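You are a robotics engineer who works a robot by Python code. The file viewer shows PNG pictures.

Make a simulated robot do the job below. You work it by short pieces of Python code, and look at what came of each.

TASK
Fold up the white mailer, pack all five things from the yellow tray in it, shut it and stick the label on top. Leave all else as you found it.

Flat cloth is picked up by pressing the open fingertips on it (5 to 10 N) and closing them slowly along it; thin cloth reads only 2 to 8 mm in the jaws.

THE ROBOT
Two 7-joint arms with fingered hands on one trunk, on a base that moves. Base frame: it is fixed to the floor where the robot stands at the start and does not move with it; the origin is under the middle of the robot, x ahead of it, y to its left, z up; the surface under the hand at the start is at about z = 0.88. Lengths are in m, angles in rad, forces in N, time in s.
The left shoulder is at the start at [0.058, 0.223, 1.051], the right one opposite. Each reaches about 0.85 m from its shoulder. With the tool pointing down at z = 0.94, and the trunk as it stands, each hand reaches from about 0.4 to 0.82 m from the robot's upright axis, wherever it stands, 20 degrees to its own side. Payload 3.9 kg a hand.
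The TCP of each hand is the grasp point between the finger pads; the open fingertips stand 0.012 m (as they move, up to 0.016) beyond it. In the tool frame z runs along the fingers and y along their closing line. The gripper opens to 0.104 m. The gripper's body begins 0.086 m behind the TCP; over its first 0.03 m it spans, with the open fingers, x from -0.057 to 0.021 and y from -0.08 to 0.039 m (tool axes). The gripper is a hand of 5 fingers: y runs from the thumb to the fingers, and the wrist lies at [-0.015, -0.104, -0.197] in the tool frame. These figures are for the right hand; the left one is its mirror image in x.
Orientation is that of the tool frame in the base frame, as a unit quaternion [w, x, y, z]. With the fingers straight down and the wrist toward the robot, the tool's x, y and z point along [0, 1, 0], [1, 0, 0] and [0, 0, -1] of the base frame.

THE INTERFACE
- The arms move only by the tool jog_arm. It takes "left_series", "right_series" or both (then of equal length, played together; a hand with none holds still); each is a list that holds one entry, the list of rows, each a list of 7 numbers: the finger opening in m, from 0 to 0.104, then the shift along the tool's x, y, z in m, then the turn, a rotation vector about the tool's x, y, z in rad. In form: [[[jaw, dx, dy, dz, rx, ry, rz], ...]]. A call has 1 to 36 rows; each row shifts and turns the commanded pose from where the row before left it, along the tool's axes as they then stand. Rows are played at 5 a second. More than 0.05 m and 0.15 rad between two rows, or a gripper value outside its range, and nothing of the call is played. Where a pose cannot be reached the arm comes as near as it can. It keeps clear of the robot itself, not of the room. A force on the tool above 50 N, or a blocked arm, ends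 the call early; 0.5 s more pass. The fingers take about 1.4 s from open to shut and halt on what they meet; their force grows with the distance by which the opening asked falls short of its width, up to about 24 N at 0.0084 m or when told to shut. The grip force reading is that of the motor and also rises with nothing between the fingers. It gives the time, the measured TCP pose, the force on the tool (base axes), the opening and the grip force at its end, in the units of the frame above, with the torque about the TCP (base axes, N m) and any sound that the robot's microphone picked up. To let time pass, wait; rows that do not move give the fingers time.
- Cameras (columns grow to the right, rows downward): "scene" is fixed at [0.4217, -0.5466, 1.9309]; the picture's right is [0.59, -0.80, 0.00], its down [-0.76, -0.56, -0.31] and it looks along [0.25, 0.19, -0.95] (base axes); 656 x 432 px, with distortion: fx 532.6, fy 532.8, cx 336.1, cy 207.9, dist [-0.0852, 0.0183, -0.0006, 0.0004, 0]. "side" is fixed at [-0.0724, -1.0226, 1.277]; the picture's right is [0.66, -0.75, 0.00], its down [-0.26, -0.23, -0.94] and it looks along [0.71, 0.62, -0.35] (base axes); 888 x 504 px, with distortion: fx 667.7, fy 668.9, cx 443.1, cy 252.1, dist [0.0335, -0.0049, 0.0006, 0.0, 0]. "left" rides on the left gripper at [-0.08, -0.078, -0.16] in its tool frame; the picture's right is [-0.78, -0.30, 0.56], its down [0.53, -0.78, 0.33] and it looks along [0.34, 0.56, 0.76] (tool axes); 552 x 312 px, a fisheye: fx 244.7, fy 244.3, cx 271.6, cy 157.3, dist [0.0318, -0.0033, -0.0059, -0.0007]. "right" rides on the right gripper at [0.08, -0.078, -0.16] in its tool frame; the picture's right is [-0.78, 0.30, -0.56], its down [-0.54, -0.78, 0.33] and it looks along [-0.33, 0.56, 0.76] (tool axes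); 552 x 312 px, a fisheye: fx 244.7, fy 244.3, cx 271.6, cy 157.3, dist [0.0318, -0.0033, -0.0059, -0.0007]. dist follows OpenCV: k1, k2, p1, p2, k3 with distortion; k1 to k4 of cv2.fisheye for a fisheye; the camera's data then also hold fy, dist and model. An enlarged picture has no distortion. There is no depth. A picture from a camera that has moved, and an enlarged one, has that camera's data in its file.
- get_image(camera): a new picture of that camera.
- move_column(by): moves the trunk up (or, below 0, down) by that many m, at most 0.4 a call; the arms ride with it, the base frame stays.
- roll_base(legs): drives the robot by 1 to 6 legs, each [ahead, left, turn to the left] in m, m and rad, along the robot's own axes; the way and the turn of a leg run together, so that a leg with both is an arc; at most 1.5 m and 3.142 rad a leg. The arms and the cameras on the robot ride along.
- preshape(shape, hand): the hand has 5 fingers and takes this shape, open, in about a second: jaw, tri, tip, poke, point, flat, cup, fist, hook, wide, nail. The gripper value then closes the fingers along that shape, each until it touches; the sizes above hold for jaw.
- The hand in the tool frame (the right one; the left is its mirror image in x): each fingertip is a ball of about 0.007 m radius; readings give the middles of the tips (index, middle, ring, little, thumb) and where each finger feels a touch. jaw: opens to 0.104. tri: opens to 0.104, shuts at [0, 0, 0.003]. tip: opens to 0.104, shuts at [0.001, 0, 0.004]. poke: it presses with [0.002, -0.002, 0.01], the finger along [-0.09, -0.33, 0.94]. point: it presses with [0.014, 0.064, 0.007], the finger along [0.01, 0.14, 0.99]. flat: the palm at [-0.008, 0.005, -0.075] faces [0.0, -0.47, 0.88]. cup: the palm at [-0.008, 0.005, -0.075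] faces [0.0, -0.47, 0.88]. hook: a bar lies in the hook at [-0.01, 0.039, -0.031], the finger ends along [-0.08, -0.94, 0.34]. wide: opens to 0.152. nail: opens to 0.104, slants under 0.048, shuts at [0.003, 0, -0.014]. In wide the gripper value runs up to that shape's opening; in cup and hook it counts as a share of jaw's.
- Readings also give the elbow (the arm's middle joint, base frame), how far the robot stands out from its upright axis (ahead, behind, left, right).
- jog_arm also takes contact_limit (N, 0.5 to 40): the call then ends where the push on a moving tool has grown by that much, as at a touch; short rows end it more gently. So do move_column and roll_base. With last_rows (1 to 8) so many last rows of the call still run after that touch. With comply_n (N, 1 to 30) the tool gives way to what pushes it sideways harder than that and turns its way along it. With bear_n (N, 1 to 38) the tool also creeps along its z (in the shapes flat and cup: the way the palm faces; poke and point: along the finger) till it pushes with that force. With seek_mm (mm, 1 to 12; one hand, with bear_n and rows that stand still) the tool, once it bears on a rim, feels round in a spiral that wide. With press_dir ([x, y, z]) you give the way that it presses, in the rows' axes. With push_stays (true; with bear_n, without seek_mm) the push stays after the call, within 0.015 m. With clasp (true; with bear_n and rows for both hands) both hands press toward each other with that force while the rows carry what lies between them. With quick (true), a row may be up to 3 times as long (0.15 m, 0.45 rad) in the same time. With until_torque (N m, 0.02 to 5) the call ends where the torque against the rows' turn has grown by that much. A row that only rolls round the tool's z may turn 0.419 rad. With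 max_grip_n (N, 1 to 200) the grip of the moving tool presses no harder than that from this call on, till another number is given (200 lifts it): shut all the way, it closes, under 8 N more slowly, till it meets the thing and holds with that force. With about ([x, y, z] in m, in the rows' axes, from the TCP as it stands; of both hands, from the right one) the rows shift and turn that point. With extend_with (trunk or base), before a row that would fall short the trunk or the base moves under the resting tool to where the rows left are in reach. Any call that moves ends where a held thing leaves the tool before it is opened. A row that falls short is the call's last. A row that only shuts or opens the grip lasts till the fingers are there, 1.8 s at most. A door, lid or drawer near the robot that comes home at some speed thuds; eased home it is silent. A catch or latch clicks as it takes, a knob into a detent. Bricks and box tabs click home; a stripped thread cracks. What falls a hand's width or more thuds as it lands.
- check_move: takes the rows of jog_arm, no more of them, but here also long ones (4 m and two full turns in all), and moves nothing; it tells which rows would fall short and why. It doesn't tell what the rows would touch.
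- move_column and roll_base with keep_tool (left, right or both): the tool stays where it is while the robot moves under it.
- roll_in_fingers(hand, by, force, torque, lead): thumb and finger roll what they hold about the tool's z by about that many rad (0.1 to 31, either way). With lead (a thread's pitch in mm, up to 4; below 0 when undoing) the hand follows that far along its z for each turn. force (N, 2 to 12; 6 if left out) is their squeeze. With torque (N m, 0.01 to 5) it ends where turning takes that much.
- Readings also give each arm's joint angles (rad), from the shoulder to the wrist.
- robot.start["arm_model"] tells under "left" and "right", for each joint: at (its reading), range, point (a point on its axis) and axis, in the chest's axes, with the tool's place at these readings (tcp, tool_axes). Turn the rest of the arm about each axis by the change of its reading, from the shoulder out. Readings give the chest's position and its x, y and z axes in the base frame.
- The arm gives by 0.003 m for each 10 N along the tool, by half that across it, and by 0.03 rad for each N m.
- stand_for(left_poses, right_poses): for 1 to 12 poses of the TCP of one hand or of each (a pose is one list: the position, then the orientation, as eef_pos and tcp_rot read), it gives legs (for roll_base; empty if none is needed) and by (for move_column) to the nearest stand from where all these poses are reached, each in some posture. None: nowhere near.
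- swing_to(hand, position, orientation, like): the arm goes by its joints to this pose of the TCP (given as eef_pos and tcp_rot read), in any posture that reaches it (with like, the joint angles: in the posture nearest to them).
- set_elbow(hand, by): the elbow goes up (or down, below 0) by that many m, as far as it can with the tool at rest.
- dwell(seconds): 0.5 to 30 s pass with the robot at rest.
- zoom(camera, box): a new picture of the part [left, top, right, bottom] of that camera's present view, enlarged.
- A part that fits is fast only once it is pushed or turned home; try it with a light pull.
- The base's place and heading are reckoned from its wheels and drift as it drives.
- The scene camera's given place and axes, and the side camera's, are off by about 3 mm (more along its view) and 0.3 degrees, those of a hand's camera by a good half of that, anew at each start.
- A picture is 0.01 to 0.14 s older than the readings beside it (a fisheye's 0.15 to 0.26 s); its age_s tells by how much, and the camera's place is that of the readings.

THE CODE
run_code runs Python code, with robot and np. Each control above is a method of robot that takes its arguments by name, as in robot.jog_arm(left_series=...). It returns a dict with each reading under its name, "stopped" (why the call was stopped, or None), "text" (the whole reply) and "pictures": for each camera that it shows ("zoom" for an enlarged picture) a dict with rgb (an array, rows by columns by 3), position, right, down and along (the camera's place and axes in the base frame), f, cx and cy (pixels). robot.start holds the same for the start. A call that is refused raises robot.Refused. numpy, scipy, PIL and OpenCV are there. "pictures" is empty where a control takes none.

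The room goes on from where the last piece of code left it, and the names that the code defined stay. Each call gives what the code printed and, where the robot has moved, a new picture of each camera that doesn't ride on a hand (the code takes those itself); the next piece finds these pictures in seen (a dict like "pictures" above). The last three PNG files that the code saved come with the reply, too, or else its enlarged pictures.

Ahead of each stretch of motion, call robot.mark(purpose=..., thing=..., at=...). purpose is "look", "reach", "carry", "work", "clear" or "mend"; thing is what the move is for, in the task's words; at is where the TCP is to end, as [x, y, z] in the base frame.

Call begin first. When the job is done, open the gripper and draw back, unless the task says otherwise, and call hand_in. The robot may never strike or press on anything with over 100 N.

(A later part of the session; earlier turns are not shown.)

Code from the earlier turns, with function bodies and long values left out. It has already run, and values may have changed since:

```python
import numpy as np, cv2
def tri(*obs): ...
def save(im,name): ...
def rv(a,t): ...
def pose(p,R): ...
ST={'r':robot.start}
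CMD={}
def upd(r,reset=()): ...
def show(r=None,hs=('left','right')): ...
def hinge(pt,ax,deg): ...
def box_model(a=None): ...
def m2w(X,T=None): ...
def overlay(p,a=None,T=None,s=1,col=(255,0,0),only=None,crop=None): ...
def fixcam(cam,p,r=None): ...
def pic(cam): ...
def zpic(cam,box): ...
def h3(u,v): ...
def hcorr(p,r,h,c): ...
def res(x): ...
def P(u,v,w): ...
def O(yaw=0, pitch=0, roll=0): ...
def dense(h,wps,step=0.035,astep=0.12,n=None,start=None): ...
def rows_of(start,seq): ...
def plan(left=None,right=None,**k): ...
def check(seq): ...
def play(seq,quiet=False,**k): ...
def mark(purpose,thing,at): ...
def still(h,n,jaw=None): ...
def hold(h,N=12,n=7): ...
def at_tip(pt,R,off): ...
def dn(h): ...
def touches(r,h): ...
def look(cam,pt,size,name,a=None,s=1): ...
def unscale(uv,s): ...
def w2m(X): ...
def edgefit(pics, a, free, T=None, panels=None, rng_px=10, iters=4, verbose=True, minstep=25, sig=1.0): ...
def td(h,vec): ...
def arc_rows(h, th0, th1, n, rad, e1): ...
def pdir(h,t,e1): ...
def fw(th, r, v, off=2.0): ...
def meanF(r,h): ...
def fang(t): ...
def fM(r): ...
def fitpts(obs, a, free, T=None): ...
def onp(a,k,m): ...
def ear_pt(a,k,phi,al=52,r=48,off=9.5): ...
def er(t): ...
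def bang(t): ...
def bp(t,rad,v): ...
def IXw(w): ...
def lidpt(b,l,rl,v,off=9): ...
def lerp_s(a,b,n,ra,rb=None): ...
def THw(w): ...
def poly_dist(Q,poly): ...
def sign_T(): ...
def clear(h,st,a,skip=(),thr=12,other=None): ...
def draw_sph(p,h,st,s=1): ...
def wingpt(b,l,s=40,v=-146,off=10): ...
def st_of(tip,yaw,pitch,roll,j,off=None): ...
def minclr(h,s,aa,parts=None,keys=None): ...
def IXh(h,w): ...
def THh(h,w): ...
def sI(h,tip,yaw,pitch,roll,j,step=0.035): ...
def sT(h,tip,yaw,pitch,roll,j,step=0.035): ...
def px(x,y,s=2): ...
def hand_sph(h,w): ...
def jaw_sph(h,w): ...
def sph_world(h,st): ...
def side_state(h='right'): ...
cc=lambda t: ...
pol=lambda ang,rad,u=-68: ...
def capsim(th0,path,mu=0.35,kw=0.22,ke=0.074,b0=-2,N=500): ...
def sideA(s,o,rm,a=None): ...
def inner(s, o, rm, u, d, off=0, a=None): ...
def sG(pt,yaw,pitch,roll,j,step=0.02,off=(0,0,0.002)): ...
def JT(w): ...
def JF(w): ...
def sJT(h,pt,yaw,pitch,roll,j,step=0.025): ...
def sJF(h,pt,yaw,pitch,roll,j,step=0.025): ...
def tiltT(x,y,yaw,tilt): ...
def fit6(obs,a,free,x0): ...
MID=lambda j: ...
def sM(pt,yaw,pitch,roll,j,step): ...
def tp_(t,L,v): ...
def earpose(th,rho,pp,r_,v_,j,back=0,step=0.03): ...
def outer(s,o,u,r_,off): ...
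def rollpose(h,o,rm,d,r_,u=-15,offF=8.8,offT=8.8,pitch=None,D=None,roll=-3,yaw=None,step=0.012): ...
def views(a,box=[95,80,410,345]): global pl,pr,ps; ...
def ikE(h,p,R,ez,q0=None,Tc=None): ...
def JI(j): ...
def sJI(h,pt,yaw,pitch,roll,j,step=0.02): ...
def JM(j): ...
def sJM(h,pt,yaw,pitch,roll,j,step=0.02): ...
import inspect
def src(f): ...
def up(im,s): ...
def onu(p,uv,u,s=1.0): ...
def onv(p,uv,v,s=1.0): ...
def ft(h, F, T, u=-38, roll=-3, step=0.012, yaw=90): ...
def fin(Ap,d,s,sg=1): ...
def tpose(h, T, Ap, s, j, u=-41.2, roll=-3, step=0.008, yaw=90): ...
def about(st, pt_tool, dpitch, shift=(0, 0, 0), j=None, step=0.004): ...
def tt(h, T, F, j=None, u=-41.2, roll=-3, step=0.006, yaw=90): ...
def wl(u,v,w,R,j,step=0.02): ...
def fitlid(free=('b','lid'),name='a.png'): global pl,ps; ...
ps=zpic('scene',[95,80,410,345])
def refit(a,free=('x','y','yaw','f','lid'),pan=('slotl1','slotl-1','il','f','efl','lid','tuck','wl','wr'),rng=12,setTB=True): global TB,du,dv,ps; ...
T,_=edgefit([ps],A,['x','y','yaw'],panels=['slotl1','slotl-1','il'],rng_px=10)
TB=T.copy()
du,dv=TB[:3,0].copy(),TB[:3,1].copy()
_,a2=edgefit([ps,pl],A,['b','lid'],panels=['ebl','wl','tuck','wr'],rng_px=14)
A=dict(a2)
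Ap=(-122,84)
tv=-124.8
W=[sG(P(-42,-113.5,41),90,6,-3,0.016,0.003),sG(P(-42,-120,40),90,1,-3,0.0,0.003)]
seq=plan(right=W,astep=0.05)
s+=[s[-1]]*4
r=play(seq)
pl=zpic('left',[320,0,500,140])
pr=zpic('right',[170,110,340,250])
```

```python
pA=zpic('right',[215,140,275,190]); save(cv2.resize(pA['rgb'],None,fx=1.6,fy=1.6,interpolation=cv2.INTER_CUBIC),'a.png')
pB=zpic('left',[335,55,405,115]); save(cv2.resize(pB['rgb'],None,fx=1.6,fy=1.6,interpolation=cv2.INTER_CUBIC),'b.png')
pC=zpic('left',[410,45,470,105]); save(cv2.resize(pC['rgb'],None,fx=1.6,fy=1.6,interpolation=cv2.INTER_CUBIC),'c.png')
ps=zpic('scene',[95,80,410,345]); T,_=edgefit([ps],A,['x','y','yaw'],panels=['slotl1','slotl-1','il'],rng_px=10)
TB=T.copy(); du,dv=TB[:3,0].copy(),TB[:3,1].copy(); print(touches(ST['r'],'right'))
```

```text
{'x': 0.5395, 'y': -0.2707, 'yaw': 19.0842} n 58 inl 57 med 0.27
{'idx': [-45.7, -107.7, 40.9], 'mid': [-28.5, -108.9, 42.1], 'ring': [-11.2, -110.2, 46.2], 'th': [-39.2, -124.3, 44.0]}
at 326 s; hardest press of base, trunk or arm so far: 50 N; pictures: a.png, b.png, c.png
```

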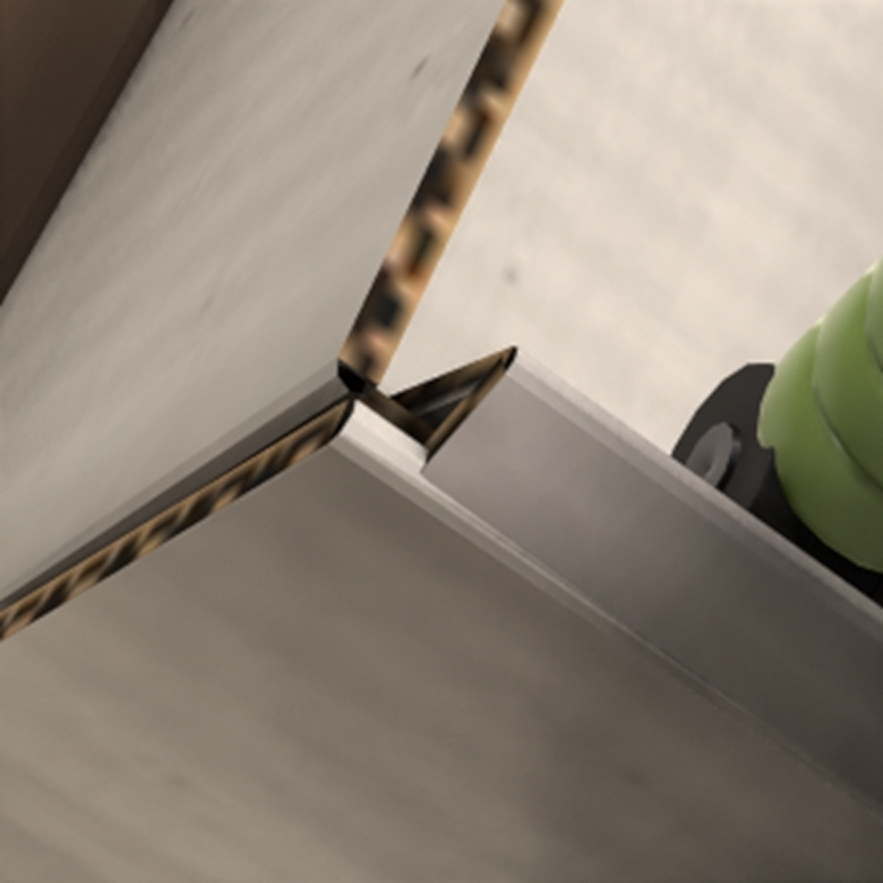

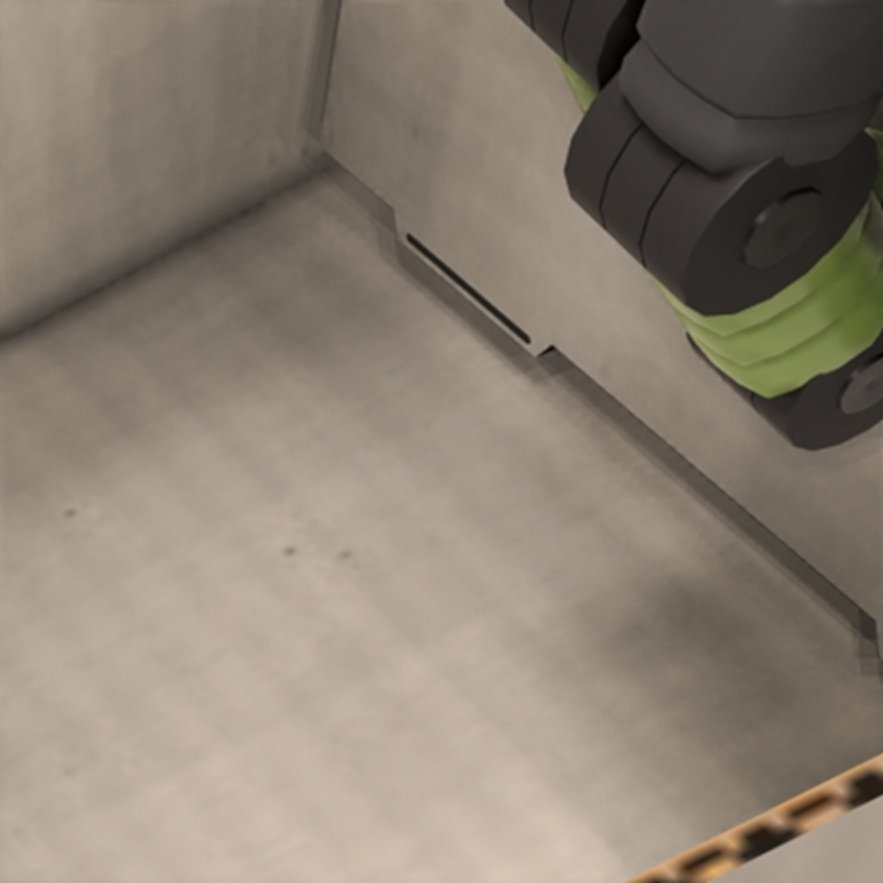

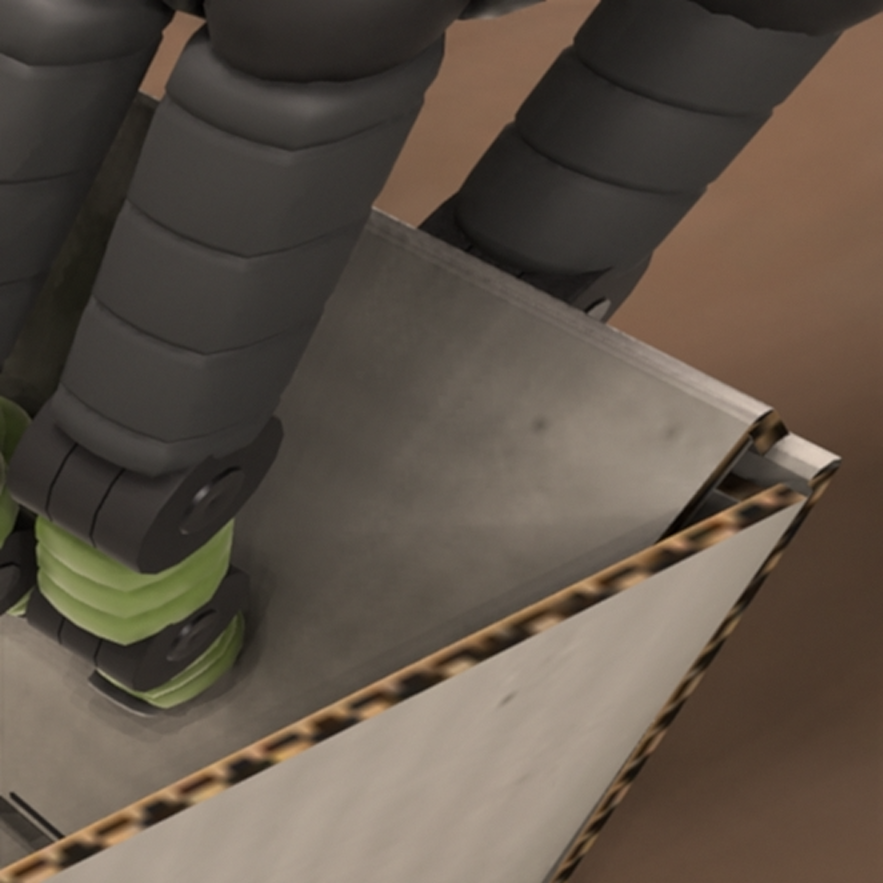

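```python
for n,uv,u in [('outer top out',(333,440),-83),('outer top in',(354,400),-83),('outer low out',(0,640),-83),('strip low out',(425,468),-79),('strip hi out',(505,370),-79),('apex',(516,348),-79),('inner face low',(392,397),-78)]:
    print(n,np.round(onu(pA,uv,u,1.6),1))
for n,uv,u in [('tab corner',(537,356),30),('tab root',(553,346),28),('tab corner2',(398,237),57),('root2',(393,205),59),('corner',(322,147),75.8)]:
    print(n,np.round(onu(pB,uv,u,1.6),1))
for n,uv,u in [('apex',(772,410),-79),('strip low out',(787,428),-79),('outer top',(838,460),-83),('inner face',(665,533),-78)]:
    print(n,np.round(onu(pC,uv,u,1.6),1))
print(w2m(pA['position']),w2m(pB['position']))
X=tri([pA,pC],[np.array((516,348))/1.6,np.array((772,410))/1.6]) if len(inspect.signature(tri).parameters)>=2 else None
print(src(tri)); print(X)
```

```text
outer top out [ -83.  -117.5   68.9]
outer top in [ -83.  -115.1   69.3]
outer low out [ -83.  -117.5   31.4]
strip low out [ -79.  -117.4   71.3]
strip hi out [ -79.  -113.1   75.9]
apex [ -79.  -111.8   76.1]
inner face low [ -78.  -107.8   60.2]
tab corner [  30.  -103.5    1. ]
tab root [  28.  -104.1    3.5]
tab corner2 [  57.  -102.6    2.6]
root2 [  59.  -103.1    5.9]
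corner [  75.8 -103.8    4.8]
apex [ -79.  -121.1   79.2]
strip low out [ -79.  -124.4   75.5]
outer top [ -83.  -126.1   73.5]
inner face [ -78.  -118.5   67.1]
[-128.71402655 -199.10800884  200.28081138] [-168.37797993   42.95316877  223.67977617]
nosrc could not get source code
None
at 326 s; hardest press of base, trunk or arm so far: 50 N; pictures: none, as the robot has not moved
```

```python
r=upd(ST['r'],['right']); CMD['right'][2]=0.0; CMD['right'][0]=CMD['right'][0]+np.array([0,0,-0.001])
W=[sG(P(-38.5,-113.5,11),90,1,-3,0.0,0.005)]
seq=plan(right=W); s=seq['right']; s+=[s[-1]]*1
mark('work','right side wall of the mailer',s[-1][0])
r=play(seq,max_grip_n=9); print(touches(r,'right'),r['right_fingertips'])
if not r['stopped']:
    r=play(still('right',6),max_grip_n=200); print(touches(r,'right'),TB[:3,:3].T@r['right_mean force'],TB[:3,:3].T@r['left_mean force'],r['right_fingertips'])
pl=zpic('left',[320,0,500,140]); pr=zpic('right',[170,90,340,230])
save(cv2.resize(pl['rgb'],None,fx=1.6,fy=1.6,interpolation=cv2.INTER_CUBIC),'b.png'); save(cv2.resize(pr['rgb'],None,fx=1.6,fy=1.6,interpolation=cv2.INTER_CUBIC),'a.png')
p3=look('scene',P(55,-115,40),30,'c.png',s=1.4)
```

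```text
t 327.8 stopped None
  | right joints allow a turn about the tool's z of: [3.316, -2.618]
  | hardest press of base, trunk or arm so far: 50 N
  | stops so far: 1
right uvz [ -40.9 -115.4  898.6] F [-0.7 -0.7  9.4] w 0.0153 gf 8.6 jaw q [ 1.71  0.9  -1.41  1.82  1.98 -1.16 -0.73] cmd-meas [ 2.3  1.9 -3.6] 0.2
    idx [ -47.2 -104.1  895.1] mid [ -29.1 -103.7  898. ] thumb [ -41.7 -129.7  895.2] {'right_touch': [[0.0063, 0.0067, 0.0032], [-0.0119, 0.0062, 0.0018], None, None, [0.001, -0.0103, 0.0035]]}
{'idx': [-47.0, -108.7, 13.2], 'mid': [-28.9, -109.2, 15.5], 'th': [-41.7, -125.7, 12.9]} [[0.0065, 0.0113, 0.0033], [-0.0117, 0.0117, 0.0014], [-0.0271, 0.0127, 0.0003], [-0.0425, 0.0118, -0.0116], [0.001, -0.0143, 0.0031]]
t 329.1 stopped None
  | right joints allow a turn about the tool's z of: [3.316, -2.618]
  | hardest press of base, trunk or arm so far: 50 N
  | stops so far: 1
right uvz [ -40.6 -119.3  896.9] F [-0.6 -6.9  7.4] w 0.0106 gf 24.1 jaw q [ 1.71  0.91 -1.42  1.82  1.98 -1.17 -0.74] cmd-meas [ 2.   5.8 -1.9] 0.3
    idx [ -46.2 -112.7  893.6] mid [ -29.6 -111.2  896.6] thumb [ -41.9 -129.9  894.6] {'right_touch': [[0.0057, 0.003, 0.0022], [-0.0104, 0.0033, 0.0005], [-0.0271, 0.003, -0.0011], None, [0.0014, -0.006, 0.002]]}
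{'idx': [-46.2, -116.3, 12.4], 'mid': [-30.2, -116.0, 15.0], 'ring': [-13.6, -116.4, 17.4], 'th': [-41.9, -125.3, 12.8]} [-0.45205796 -5.00740887  8.62      ] [-0.67110788  3.29026051  9.15      ] [[0.0057, 0.0066, 0.0031], [-0.011, 0.0081, 0.001], [-0.0277, 0.0094, -0.0011], [-0.0436, 0.0098, -0.0122], [0.0014, -0.0106, 0.0021]]
at 329 s; hardest press of base, trunk or arm so far: 50 N; pictures: scene, side, b.png, a.png, c.png
```

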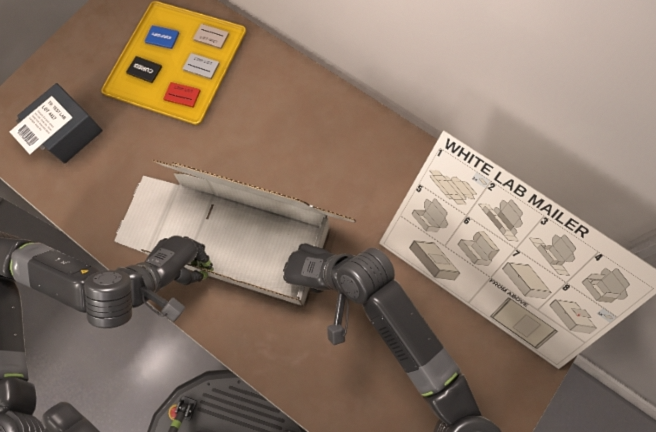

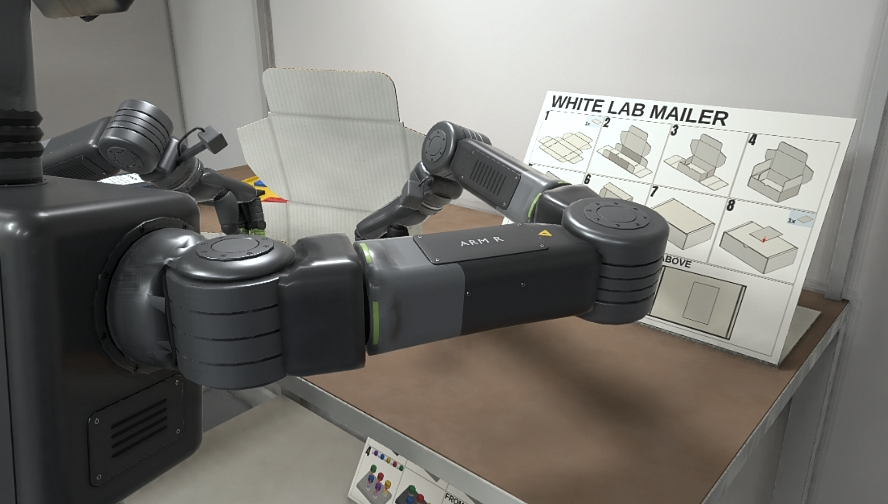

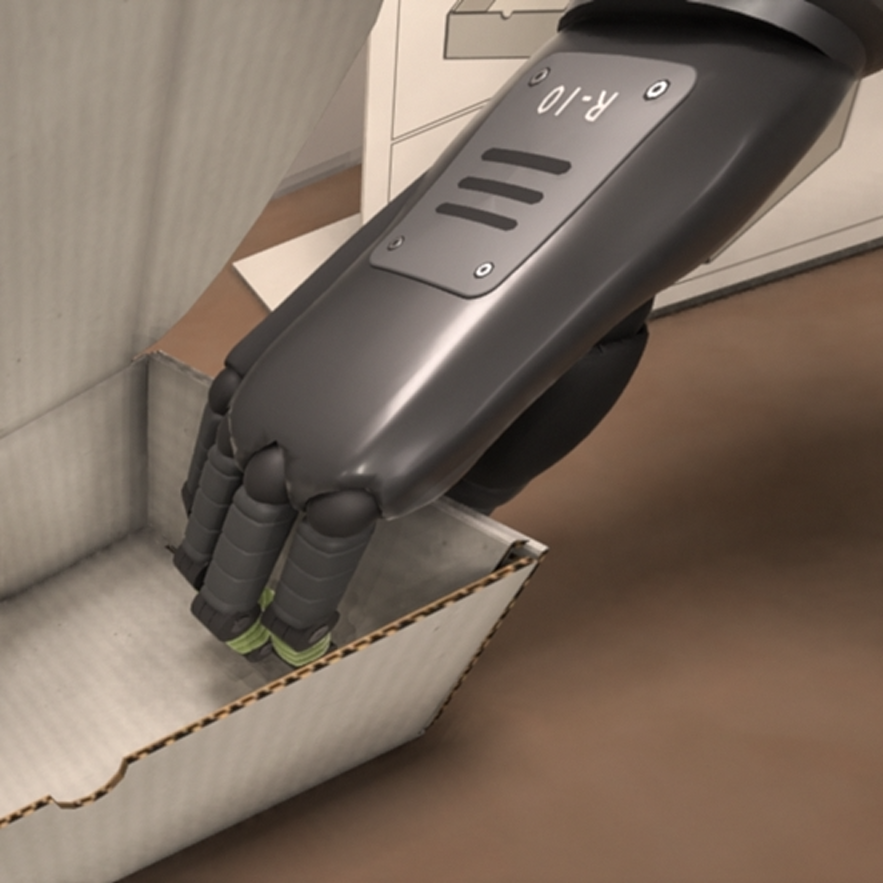

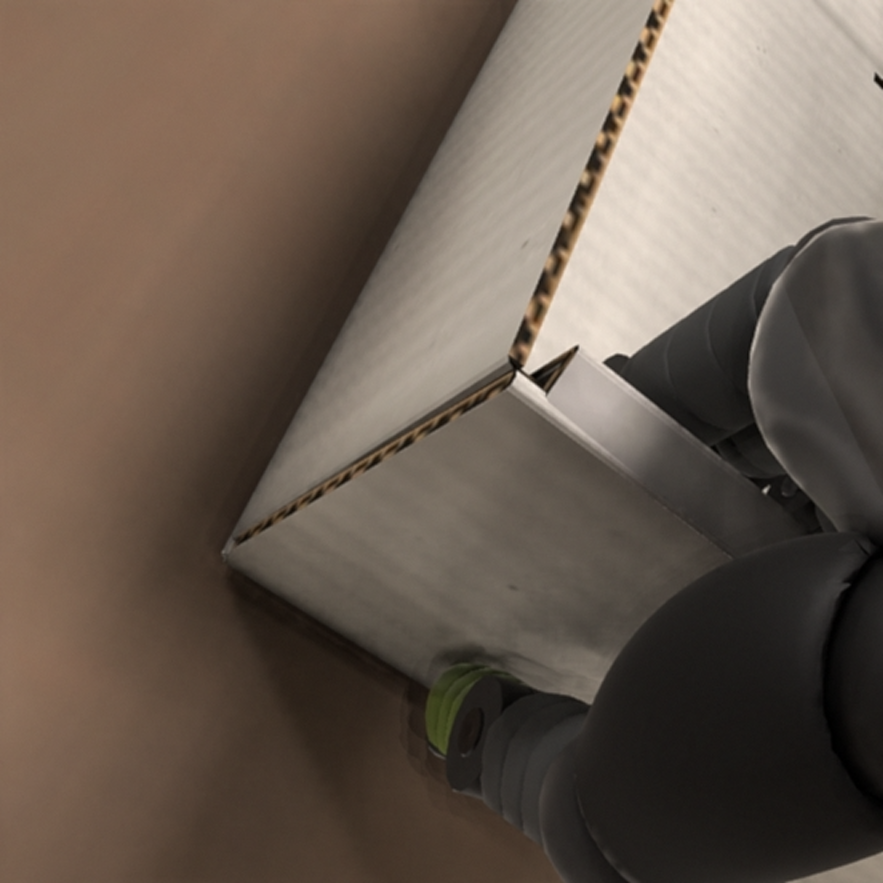

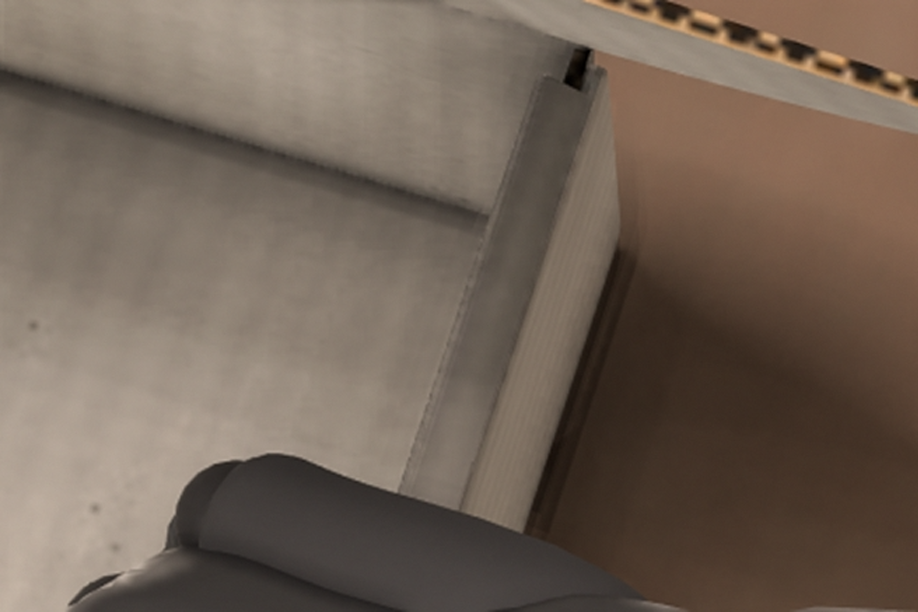

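```python
w=[CMD['right'][0]-0.0075*dv,CMD['right'][1],0.0,0.002]
seq=plan(right=[w]); s=seq['right']; s+=[s[-1]]*5
mark('work','right side wall of the mailer',s[-1][0])
r=play(seq,bear_n=26,press_dir=dn('right'),push_stays=True); print(touches(r,'right'),TB[:3,:3].T@r['right_mean force'],TB[:3,:3].T@r['left_mean force'],r['right_fingertips'])
print([k for k in r if 'sound' in k or 'hear' in k], r.get('sound'))
pB=zpic('left',[335,55,405,115]); save(cv2.resize(pB['rgb'],None,fx=1.6,fy=1.6,interpolation=cv2.INTER_CUBIC),'b.png')
pA=zpic('right',[240,130,320,190]); save(cv2.resize(pA['rgb'],None,fx=1.6,fy=1.6,interpolation=cv2.INTER_CUBIC),'a.png')
```

```text
t 331.1 stopped None
  | right joints allow a turn about the tool's z of: [3.316, -2.618]
  | hardest press of base, trunk or arm so far: 50 N
  | stops so far: 1
right uvz [ -41.2 -120.9  894.8] F [-2.2  0.  25.9] w 0.0117 gf 24.2 jaw q [ 1.7   0.92 -1.41  1.82  1.98 -1.16 -0.76] cmd-meas [0. 0. 0.] 0.0
    idx [ -44.6 -111.9  892.1] mid [ -32.  -110.7  893.6] thumb [ -41.3 -130.2  893.7] {'right_touch': [[0.004, 0.0051, 0.0025], [-0.0096, 0.0046, 0.0023], [-0.0267, 0.0049, -0.0015], [-0.0434, 0.0048, -0.0126], [0.0009, -0.0042, 0.0016]]}
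{'idx': [-45.0, -115.8, 10.2], 'mid': [-31.5, -116.2, 11.2], 'ring': [-14.7, -115.9, 16.1], 'lit': [1.3, -116.2, 28.3], 'th': [-42.0, -125.1, 11.1]} [-1.82786689  0.28320071 24.7       ] [2.92908447 0.05535479 9.89      ] [[0.0036, 0.009, 0.0027], [-0.0091, 0.0101, 0.002], [-0.0272, 0.0102, -0.0008], [-0.0427, 0.0097, -0.0127], [0.0002, -0.0093, 0.0009]]
[] None
at 331 s; hardest press of base, trunk or arm so far: 50 N; pictures: scene, side, b.png, a.png
```

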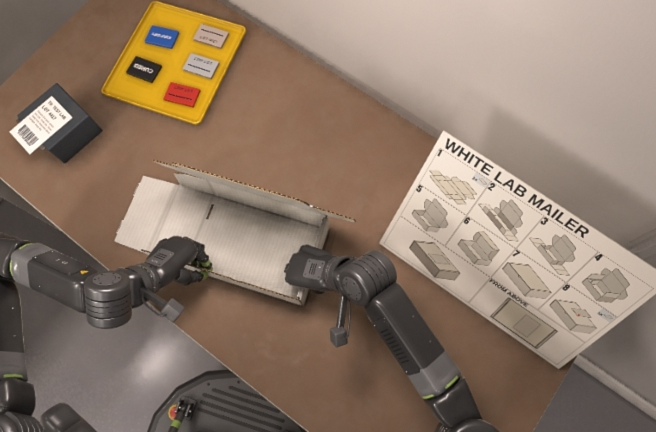

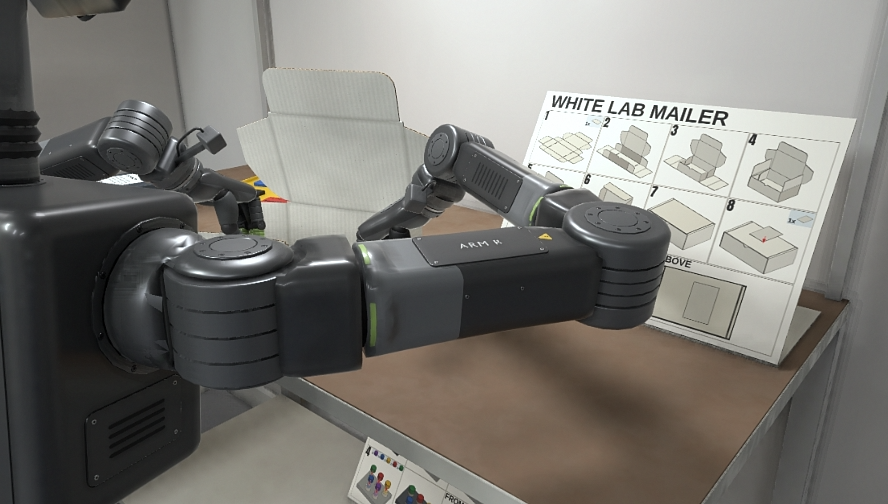

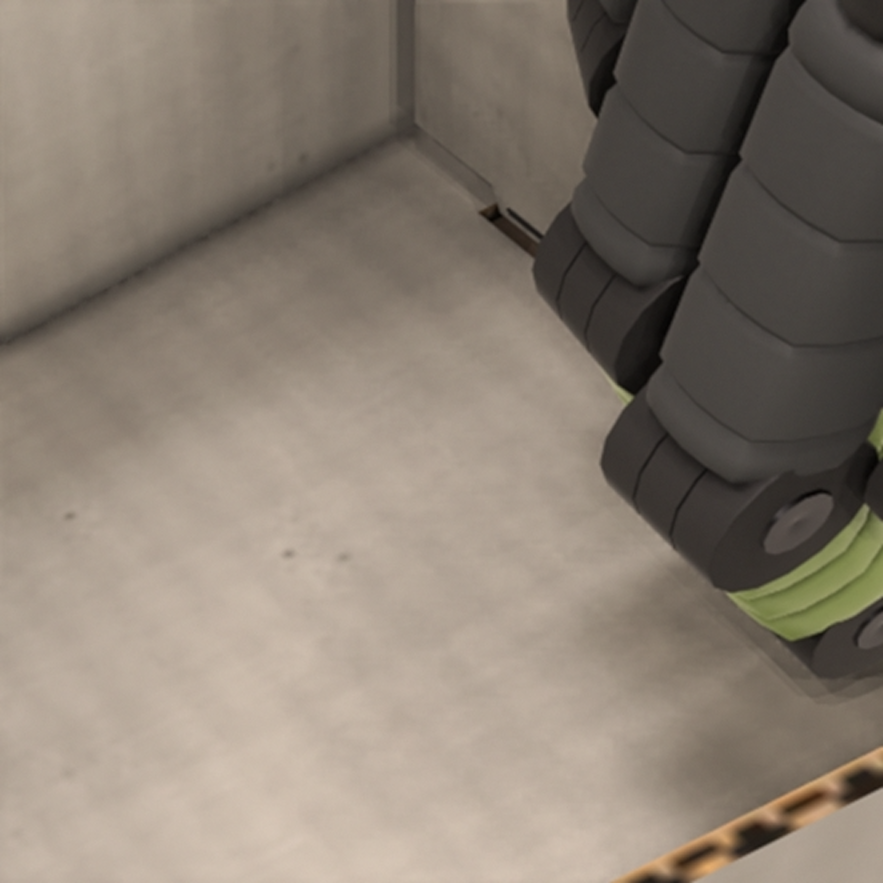

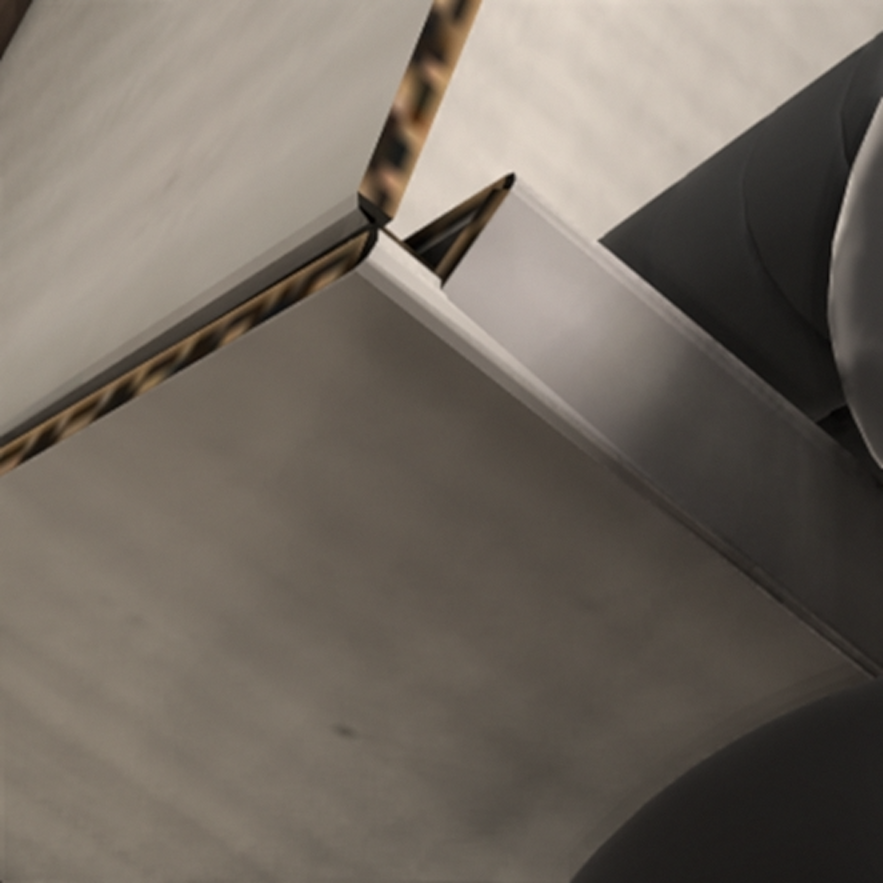

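```python
st=CMD['right']; print(np.round(TB[:3,:3].T@st[1],2))
w=sG(P(-41,-121,11),90,8,11,0.0,0.01)
w[0]=w[0]+(st[0]+st[1]@[0,0,0.002]-P(-41,-121,11))
aa=dict(A); aa['rr']=58; aa['ir']=122; aa['or']=90
print(minclr('right',[w[0],w[1],0.009],aa))
seq=plan(right=[w],astep=0.05); s=seq['right']; c=check(seq); assert 'every row' in c['text']; s+=[s[-1]]*5
mark('work','rim of the right side wall',s[-1][0])
r=play(seq,bear_n=34,press_dir=dn('right'),push_stays=True); print(touches(r,'right'),TB[:3,:3].T@r['right_mean force'],TB[:3,:3].T@r['left_mean force'],r['right_wrist_torque'])
pB=zpic('left',[335,55,405,115]); save(cv2.resize(pB['rgb'],None,fx=1.6,fy=1.6,interpolation=cv2.INTER_CUBIC),'b.png')
pA=look('right',P(-75,-122,78),40,'a.png',s=1.6)
```

```text
[[-1.   -0.01  0.06]
 [-0.    1.    0.02]
 [-0.06  0.02 -1.  ]]
{'efr': -1, 'ebr': 6, 'wr': 29, 'or': -3, 'ir': -2, 'f': 26, 'b': 54, 'lid': 44, 'base': 1}
6 rows; every row is in reach
right fingertips at the last pose, as now bent (base frame): [[0.534, -0.392, 0.88], [0.547, -0.386, 0.879], [0.563, -0.381, 0.878], [0.581, -0.376, 0.886], [0.544, -0.407, 0.879]]
t 333.5 stopped None
  | right joints allow a turn about the tool's z of: [4.014, -2.094]
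  | hardest press of base, trunk or arm so far: 50 N
  | stops so far: 1
right uvz [ -40.7 -121.   893. ] F [-5.4 -1.9 36.9] w 0.0117 gf 23.6 jaw q [ 1.62  0.86 -1.36  1.62  2.19 -1.28 -0.87] cmd-meas [0. 0. 0.] 0.0
    idx [ -45.5 -110.3  891.9] mid [ -32.2 -110.4  891.1] thumb [ -41.7 -129.7  890.8] {'right_touch': [[0.0038, 0.0051, 0.0018], [-0.0123, 0.0041, 0.0038], [-0.0281, 0.0049, 0.001], [-0.0425, 0.0048, -0.0137], [0.0, -0.0043, 0.0012]]}
{'idx': [-44.8, -115.8, 10.5], 'mid': [-29.2, -115.9, 6.1], 'ring': [-13.1, -114.9, 6.7], 'lit': [3.3, -116.3, 19.0], 'th': [-40.8, -125.1, 9.2]} [-5.1157996 -1.298728  36.78     ] [ 5.2159897  -0.18561089  8.62      ] [0.18, -1.56, 0.48]
at 334 s; hardest press of base, trunk or arm so far: 50 N; pictures: scene, side, b.png, a.png
```

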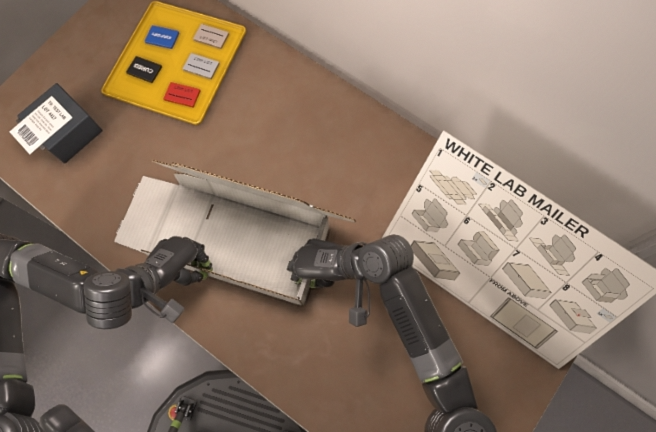

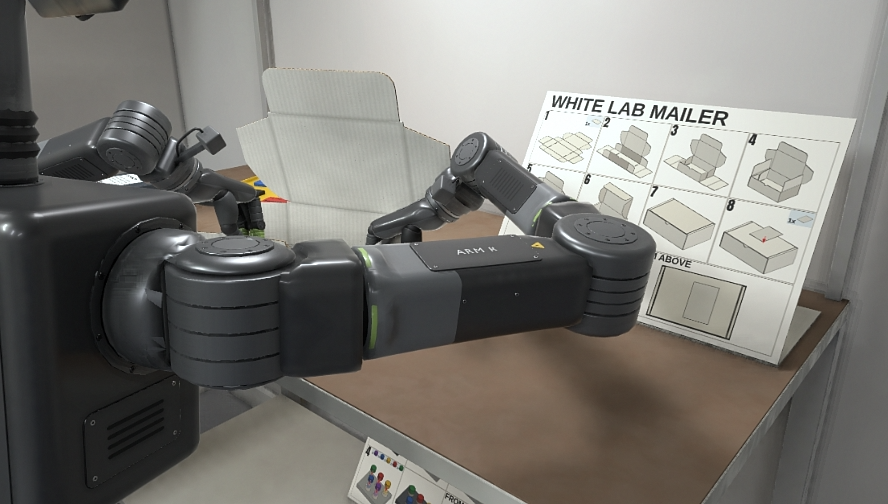

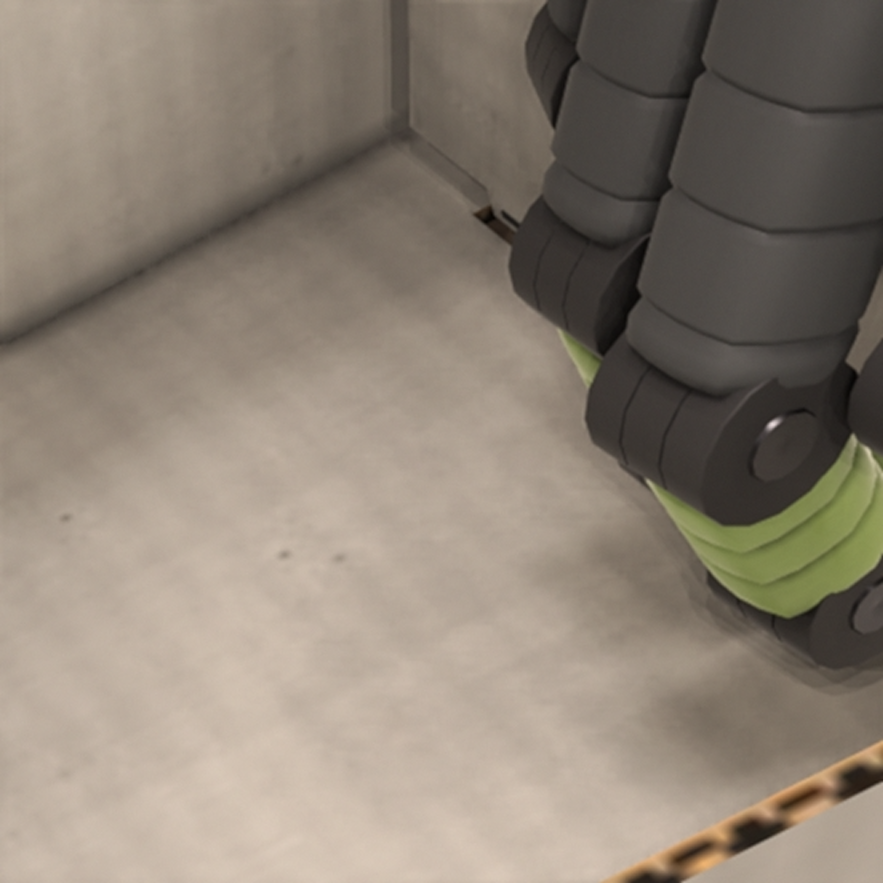

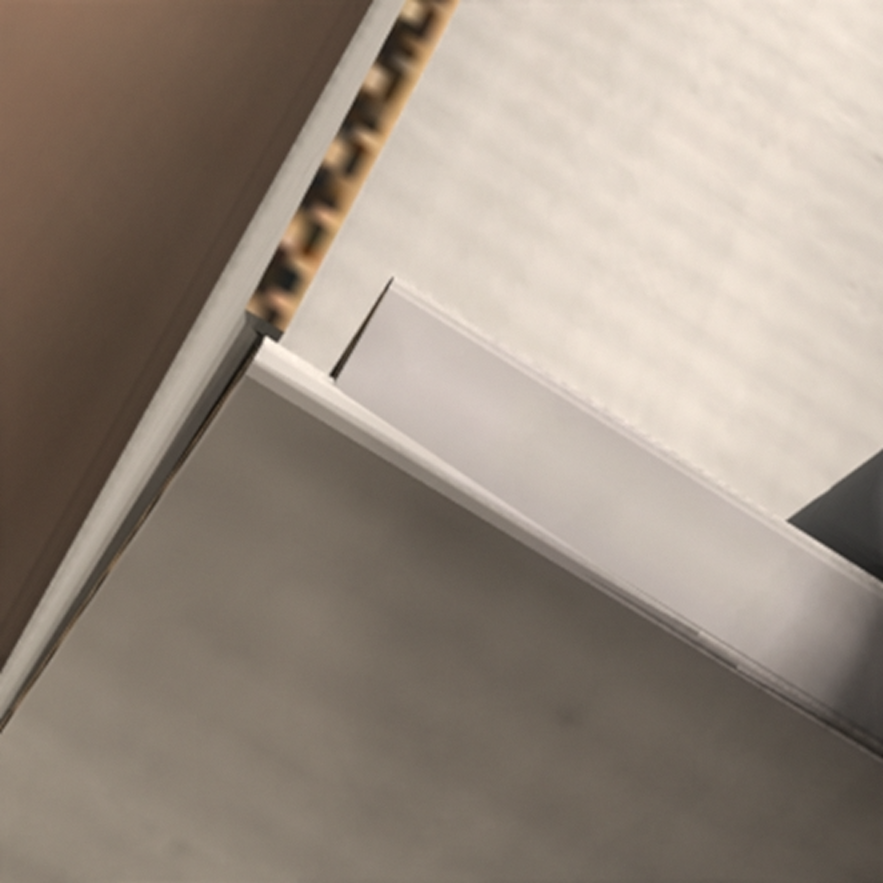

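```python
upd(ST['r'],['left']); CMD['left'][2]=0.0
w=[CMD['left'][0]+0.0025*du,CMD['left'][1],0.0,0.001]
seq=plan(left=[w]); seq['left']+=[seq['left'][-1]]
mark('work','front wall of the mailer',w[0])
r=play(seq,bear_n=8,press_dir=dn('left'),push_stays=True,quiet=True); print(r['stopped'],TB[:3,:3].T@r['left_contact_force'],[l for l in r['text'].split('\n') if 'lick' in l or 'ound' in l])
upd(r,['right']); CMD['right'][2]=0.0
st=CMD['right']; c=st[0]+st[1]@[-0.04,0.011,-0.072]; R=st[1]@rv([0,1,0],np.radians(4))
w=[c-R@np.array([-0.04,0.011,-0.072])-0.001*du,R,0.0,0.01]
seq=plan(right=[w],astep=0.025); s=seq['right']; s+=[s[-1]]*5
mark('work','rim of the right side wall',s[-1][0])
r=play(seq,bear_n=36,press_dir=dn('right'),push_stays=True,max_grip_n=11); print(touches(r,'right'),TB[:3,:3].T@r['right_mean force'],TB[:3,:3].T@r['left_mean force'],TB[:3,:3].T@r['right_wrist_torque'])
pB=zpic('left',[335,55,405,115]); save(cv2.resize(pB['rgb'],None,fx=1.6,fy=1.6,interpolation=cv2.INTER_CUBIC),'b.png')
pA=look('right',P(-75,-122,78),40,'a.png',s=1.6)
p3=look('scene',P(55,-115,40),30,'c.png',s=1.4)
```

```text
None [0.47610295 0.15272847 7.8       ] []
t 336.3 stopped None
  | right joints allow a turn about the tool's z of: [4.014, -2.094]
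  | hardest press of base, trunk or arm so far: 50 N
  | stops so far: 1
right uvz [ -43.1 -120.4  893.3] F [ 2.   2.6 34.9] w 0.0119 gf 10.8 jaw q [ 1.62  0.85 -1.36  1.59  2.21 -1.31 -0.86] cmd-meas [0. 0. 0.] 0.0
    idx [ -49.7 -111.6  892.6] mid [ -32.8 -110.1  891.1] thumb [ -41.8 -130.4  891.1] {'right_touch': [[0.0056, 0.0052, 0.0032], [-0.0118, 0.0052, 0.005], [-0.0311, 0.0054, 0.0061], [-0.0439, 0.0033, -0.0124], [-0.0012, -0.0046, 0.0026]]}
{'idx': [-49.3, -115.0, 9.9], 'mid': [-32.5, -114.0, 5.0], 'ring': [-13.8, -112.7, 0.5], 'lit': [2.2, -116.7, 15.9], 'th': [-42.3, -124.5, 7.9]} [ 2.21573858  1.57194229 35.27      ] [-0.50445411 -0.14291973  7.68      ] [-0.34711449 -2.165528    0.35      ]
at 336 s; hardest press of base, trunk or arm so far: 50 N; pictures: scene, side, b.png, a.png, c.png
```

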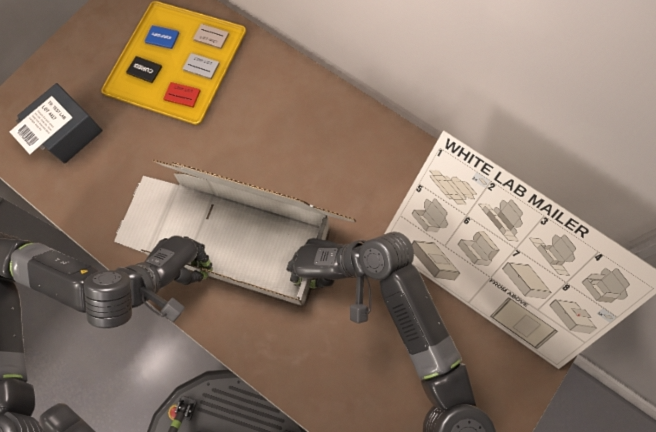

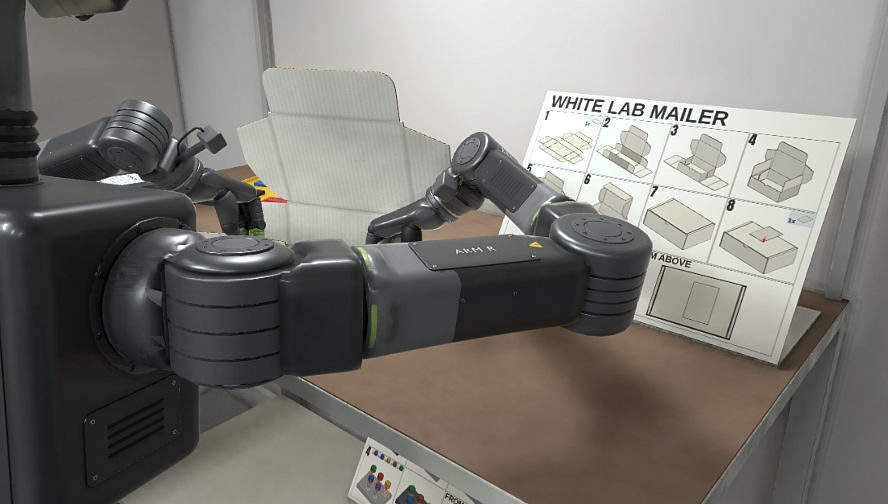

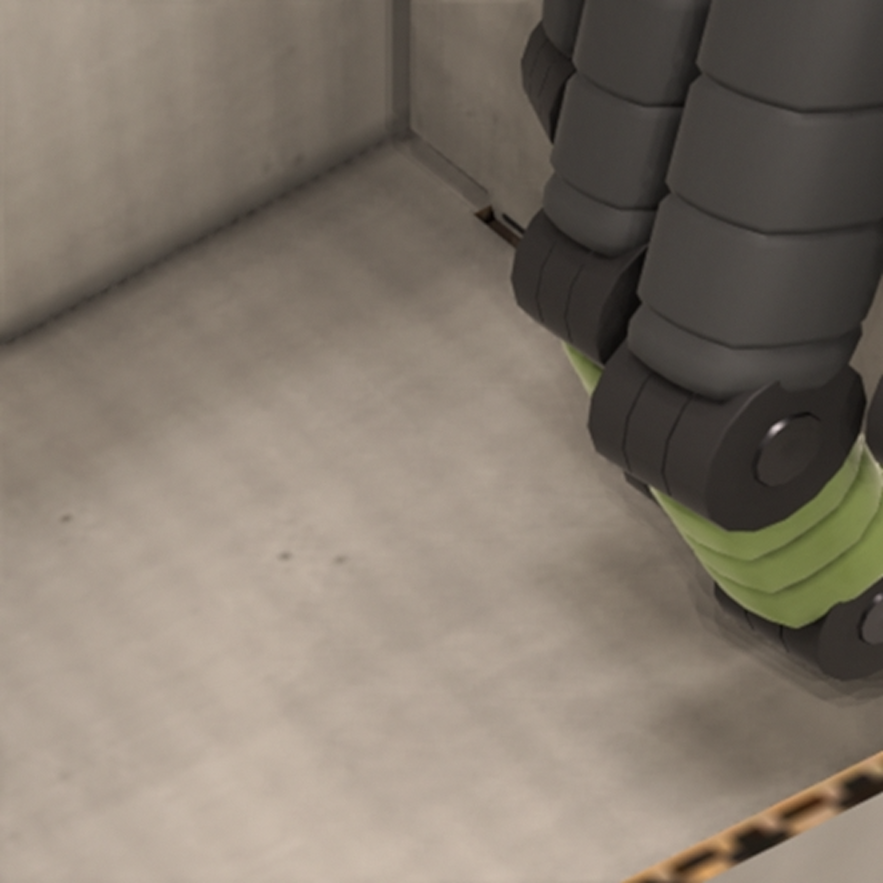

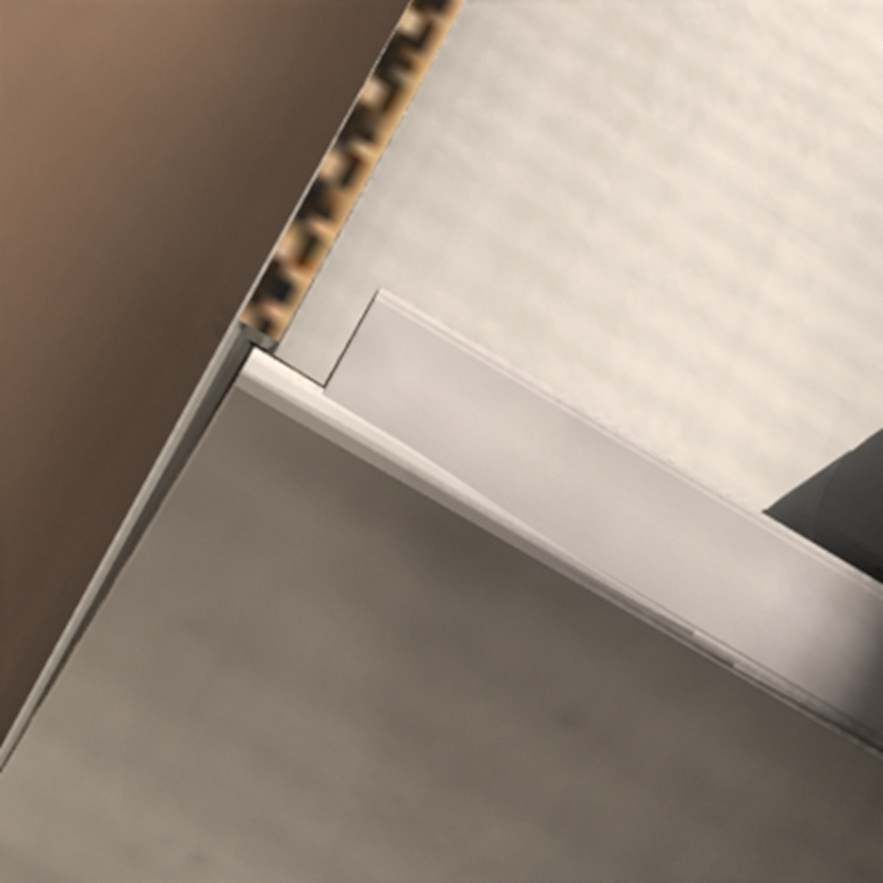

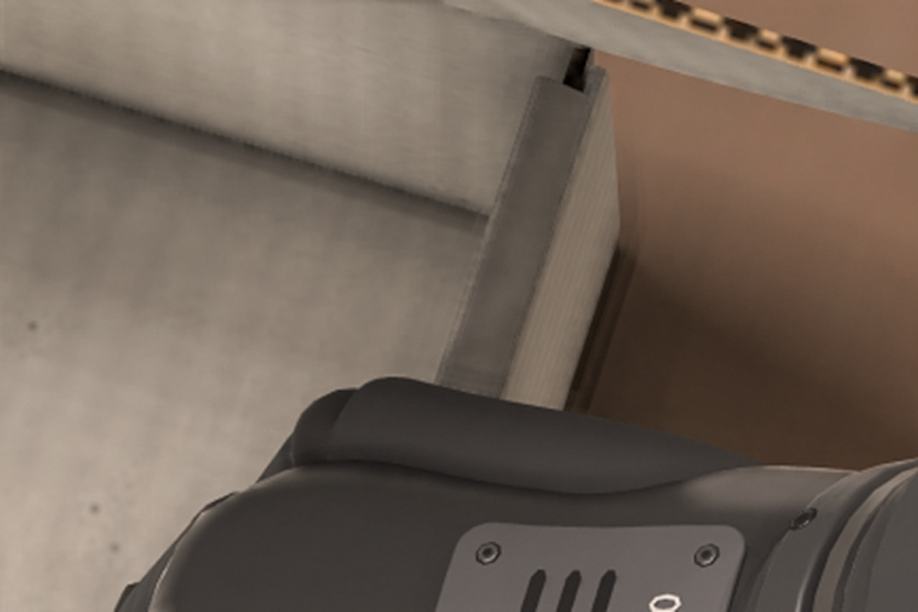

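```python
pC=zpic('left',[440,60,480,100]); save(cv2.resize(pC['rgb'],None,fx=1.6,fy=1.6,interpolation=cv2.INTER_CUBIC),'a.png')
pD=zpic('left',[345,0,385,40]); save(cv2.resize(pD['rgb'],None,fx=1.6,fy=1.6,interpolation=cv2.INTER_CUBIC),'b.png')
pB=zpic('left',[355,52,390,87]); save(cv2.resize(pB['rgb'],None,fx=1.6,fy=1.6,interpolation=cv2.INTER_CUBIC),'c.png')
print(ST['r']['text'])
```

```text
clock: 336.3
left_eef_pos: [0.4364, -0.2301, 0.9337]
left_tcp_rot: [0.12, 0.596, 0.791, -0.067]
left_contact_force: [-0.6, -1.1, 7.4]
left_mean force: [-0.43, -0.3, 7.68]
left_still pressing with: 8
left_wrist_torque: [0.01, -0.03, -0.1]
left_gripper_width: 0.0
left_gripper_force: 23.8
left_shape: jaw
left_fingertips: [[-0.0061, 0.0051, 0.0046], [0.0114, 0.0047, 0.004], [0.0268, 0.0047, -0.0001], [0.0428, 0.0034, -0.0124], [0.0008, -0.0075, 0.0029]]
left_touch: [[-0.0055, 0.0011, 0.0042], [0.0105, 0.0002, 0.0033], [0.0271, -0.0008, 0.0007], [0.0421, -0.0009, -0.0123], [0.0004, -0.0028, 0.0027]]
left_joint angles: [1.574, 0.66, -1.155, 2.32, 1.007, -1.62, 1.56]
left_elbow: [0.2223, 0.0774, 1.0219]
right_eef_pos: [0.5381, -0.3985, 0.8933]
right_tcp_rot: [-0.102, -0.182, 0.977, 0.053]
right_contact_force: [1.0, 3.1, 34.9]
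right_mean force: [1.58, 2.21, 35.27]
right_still pressing with: 36
right_wrist_torque: [0.38, -2.16, 0.35]
right_gripper_width: 0.0119
right_gripper_force: 10.8
right_shape: jaw
right_fingertips: [[0.0059, 0.0087, 0.0031], [-0.011, 0.0096, 0.0016], [-0.0277, 0.0093, -0.0013], [-0.0435, 0.01, -0.0126], [-0.0012, -0.0103, 0.0005]]
right_touch: [[0.0056, 0.0052, 0.0032], [-0.0118, 0.0052, 0.005], [-0.0311, 0.0054, 0.0061], [-0.0439, 0.0033, -0.0124], [-0.0012, -0.0046, 0.0026]]
right_joint angles: [1.618, 0.85, -1.358, 1.593, 2.21, -1.311, -0.864]
right_elbow: [0.4727, -0.7537, 1.0324]
right joints allow a turn about the tool's z of: [4.014, -2.094]
trunk travel left (down, up): [-0.177, 0.214]
robot x, y, heading: [0.0541, -0.4145, 0.33]
stands out: [0.578, 0.424, 0.484, 0.528]
chest position: [0.0634, -0.4122, 1.06]
chest axes: [[0.9328, 0.3227, -0.1604], [-0.3271, 0.945, -0.0009], [0.1513, 0.0533, 0.987]]
hardest press of base, trunk or arm so far: 50 N
stops so far: 1
at 336 s; hardest press of base, trunk or arm so far: 50 N; pictures: a.png, b.png, c.png
```

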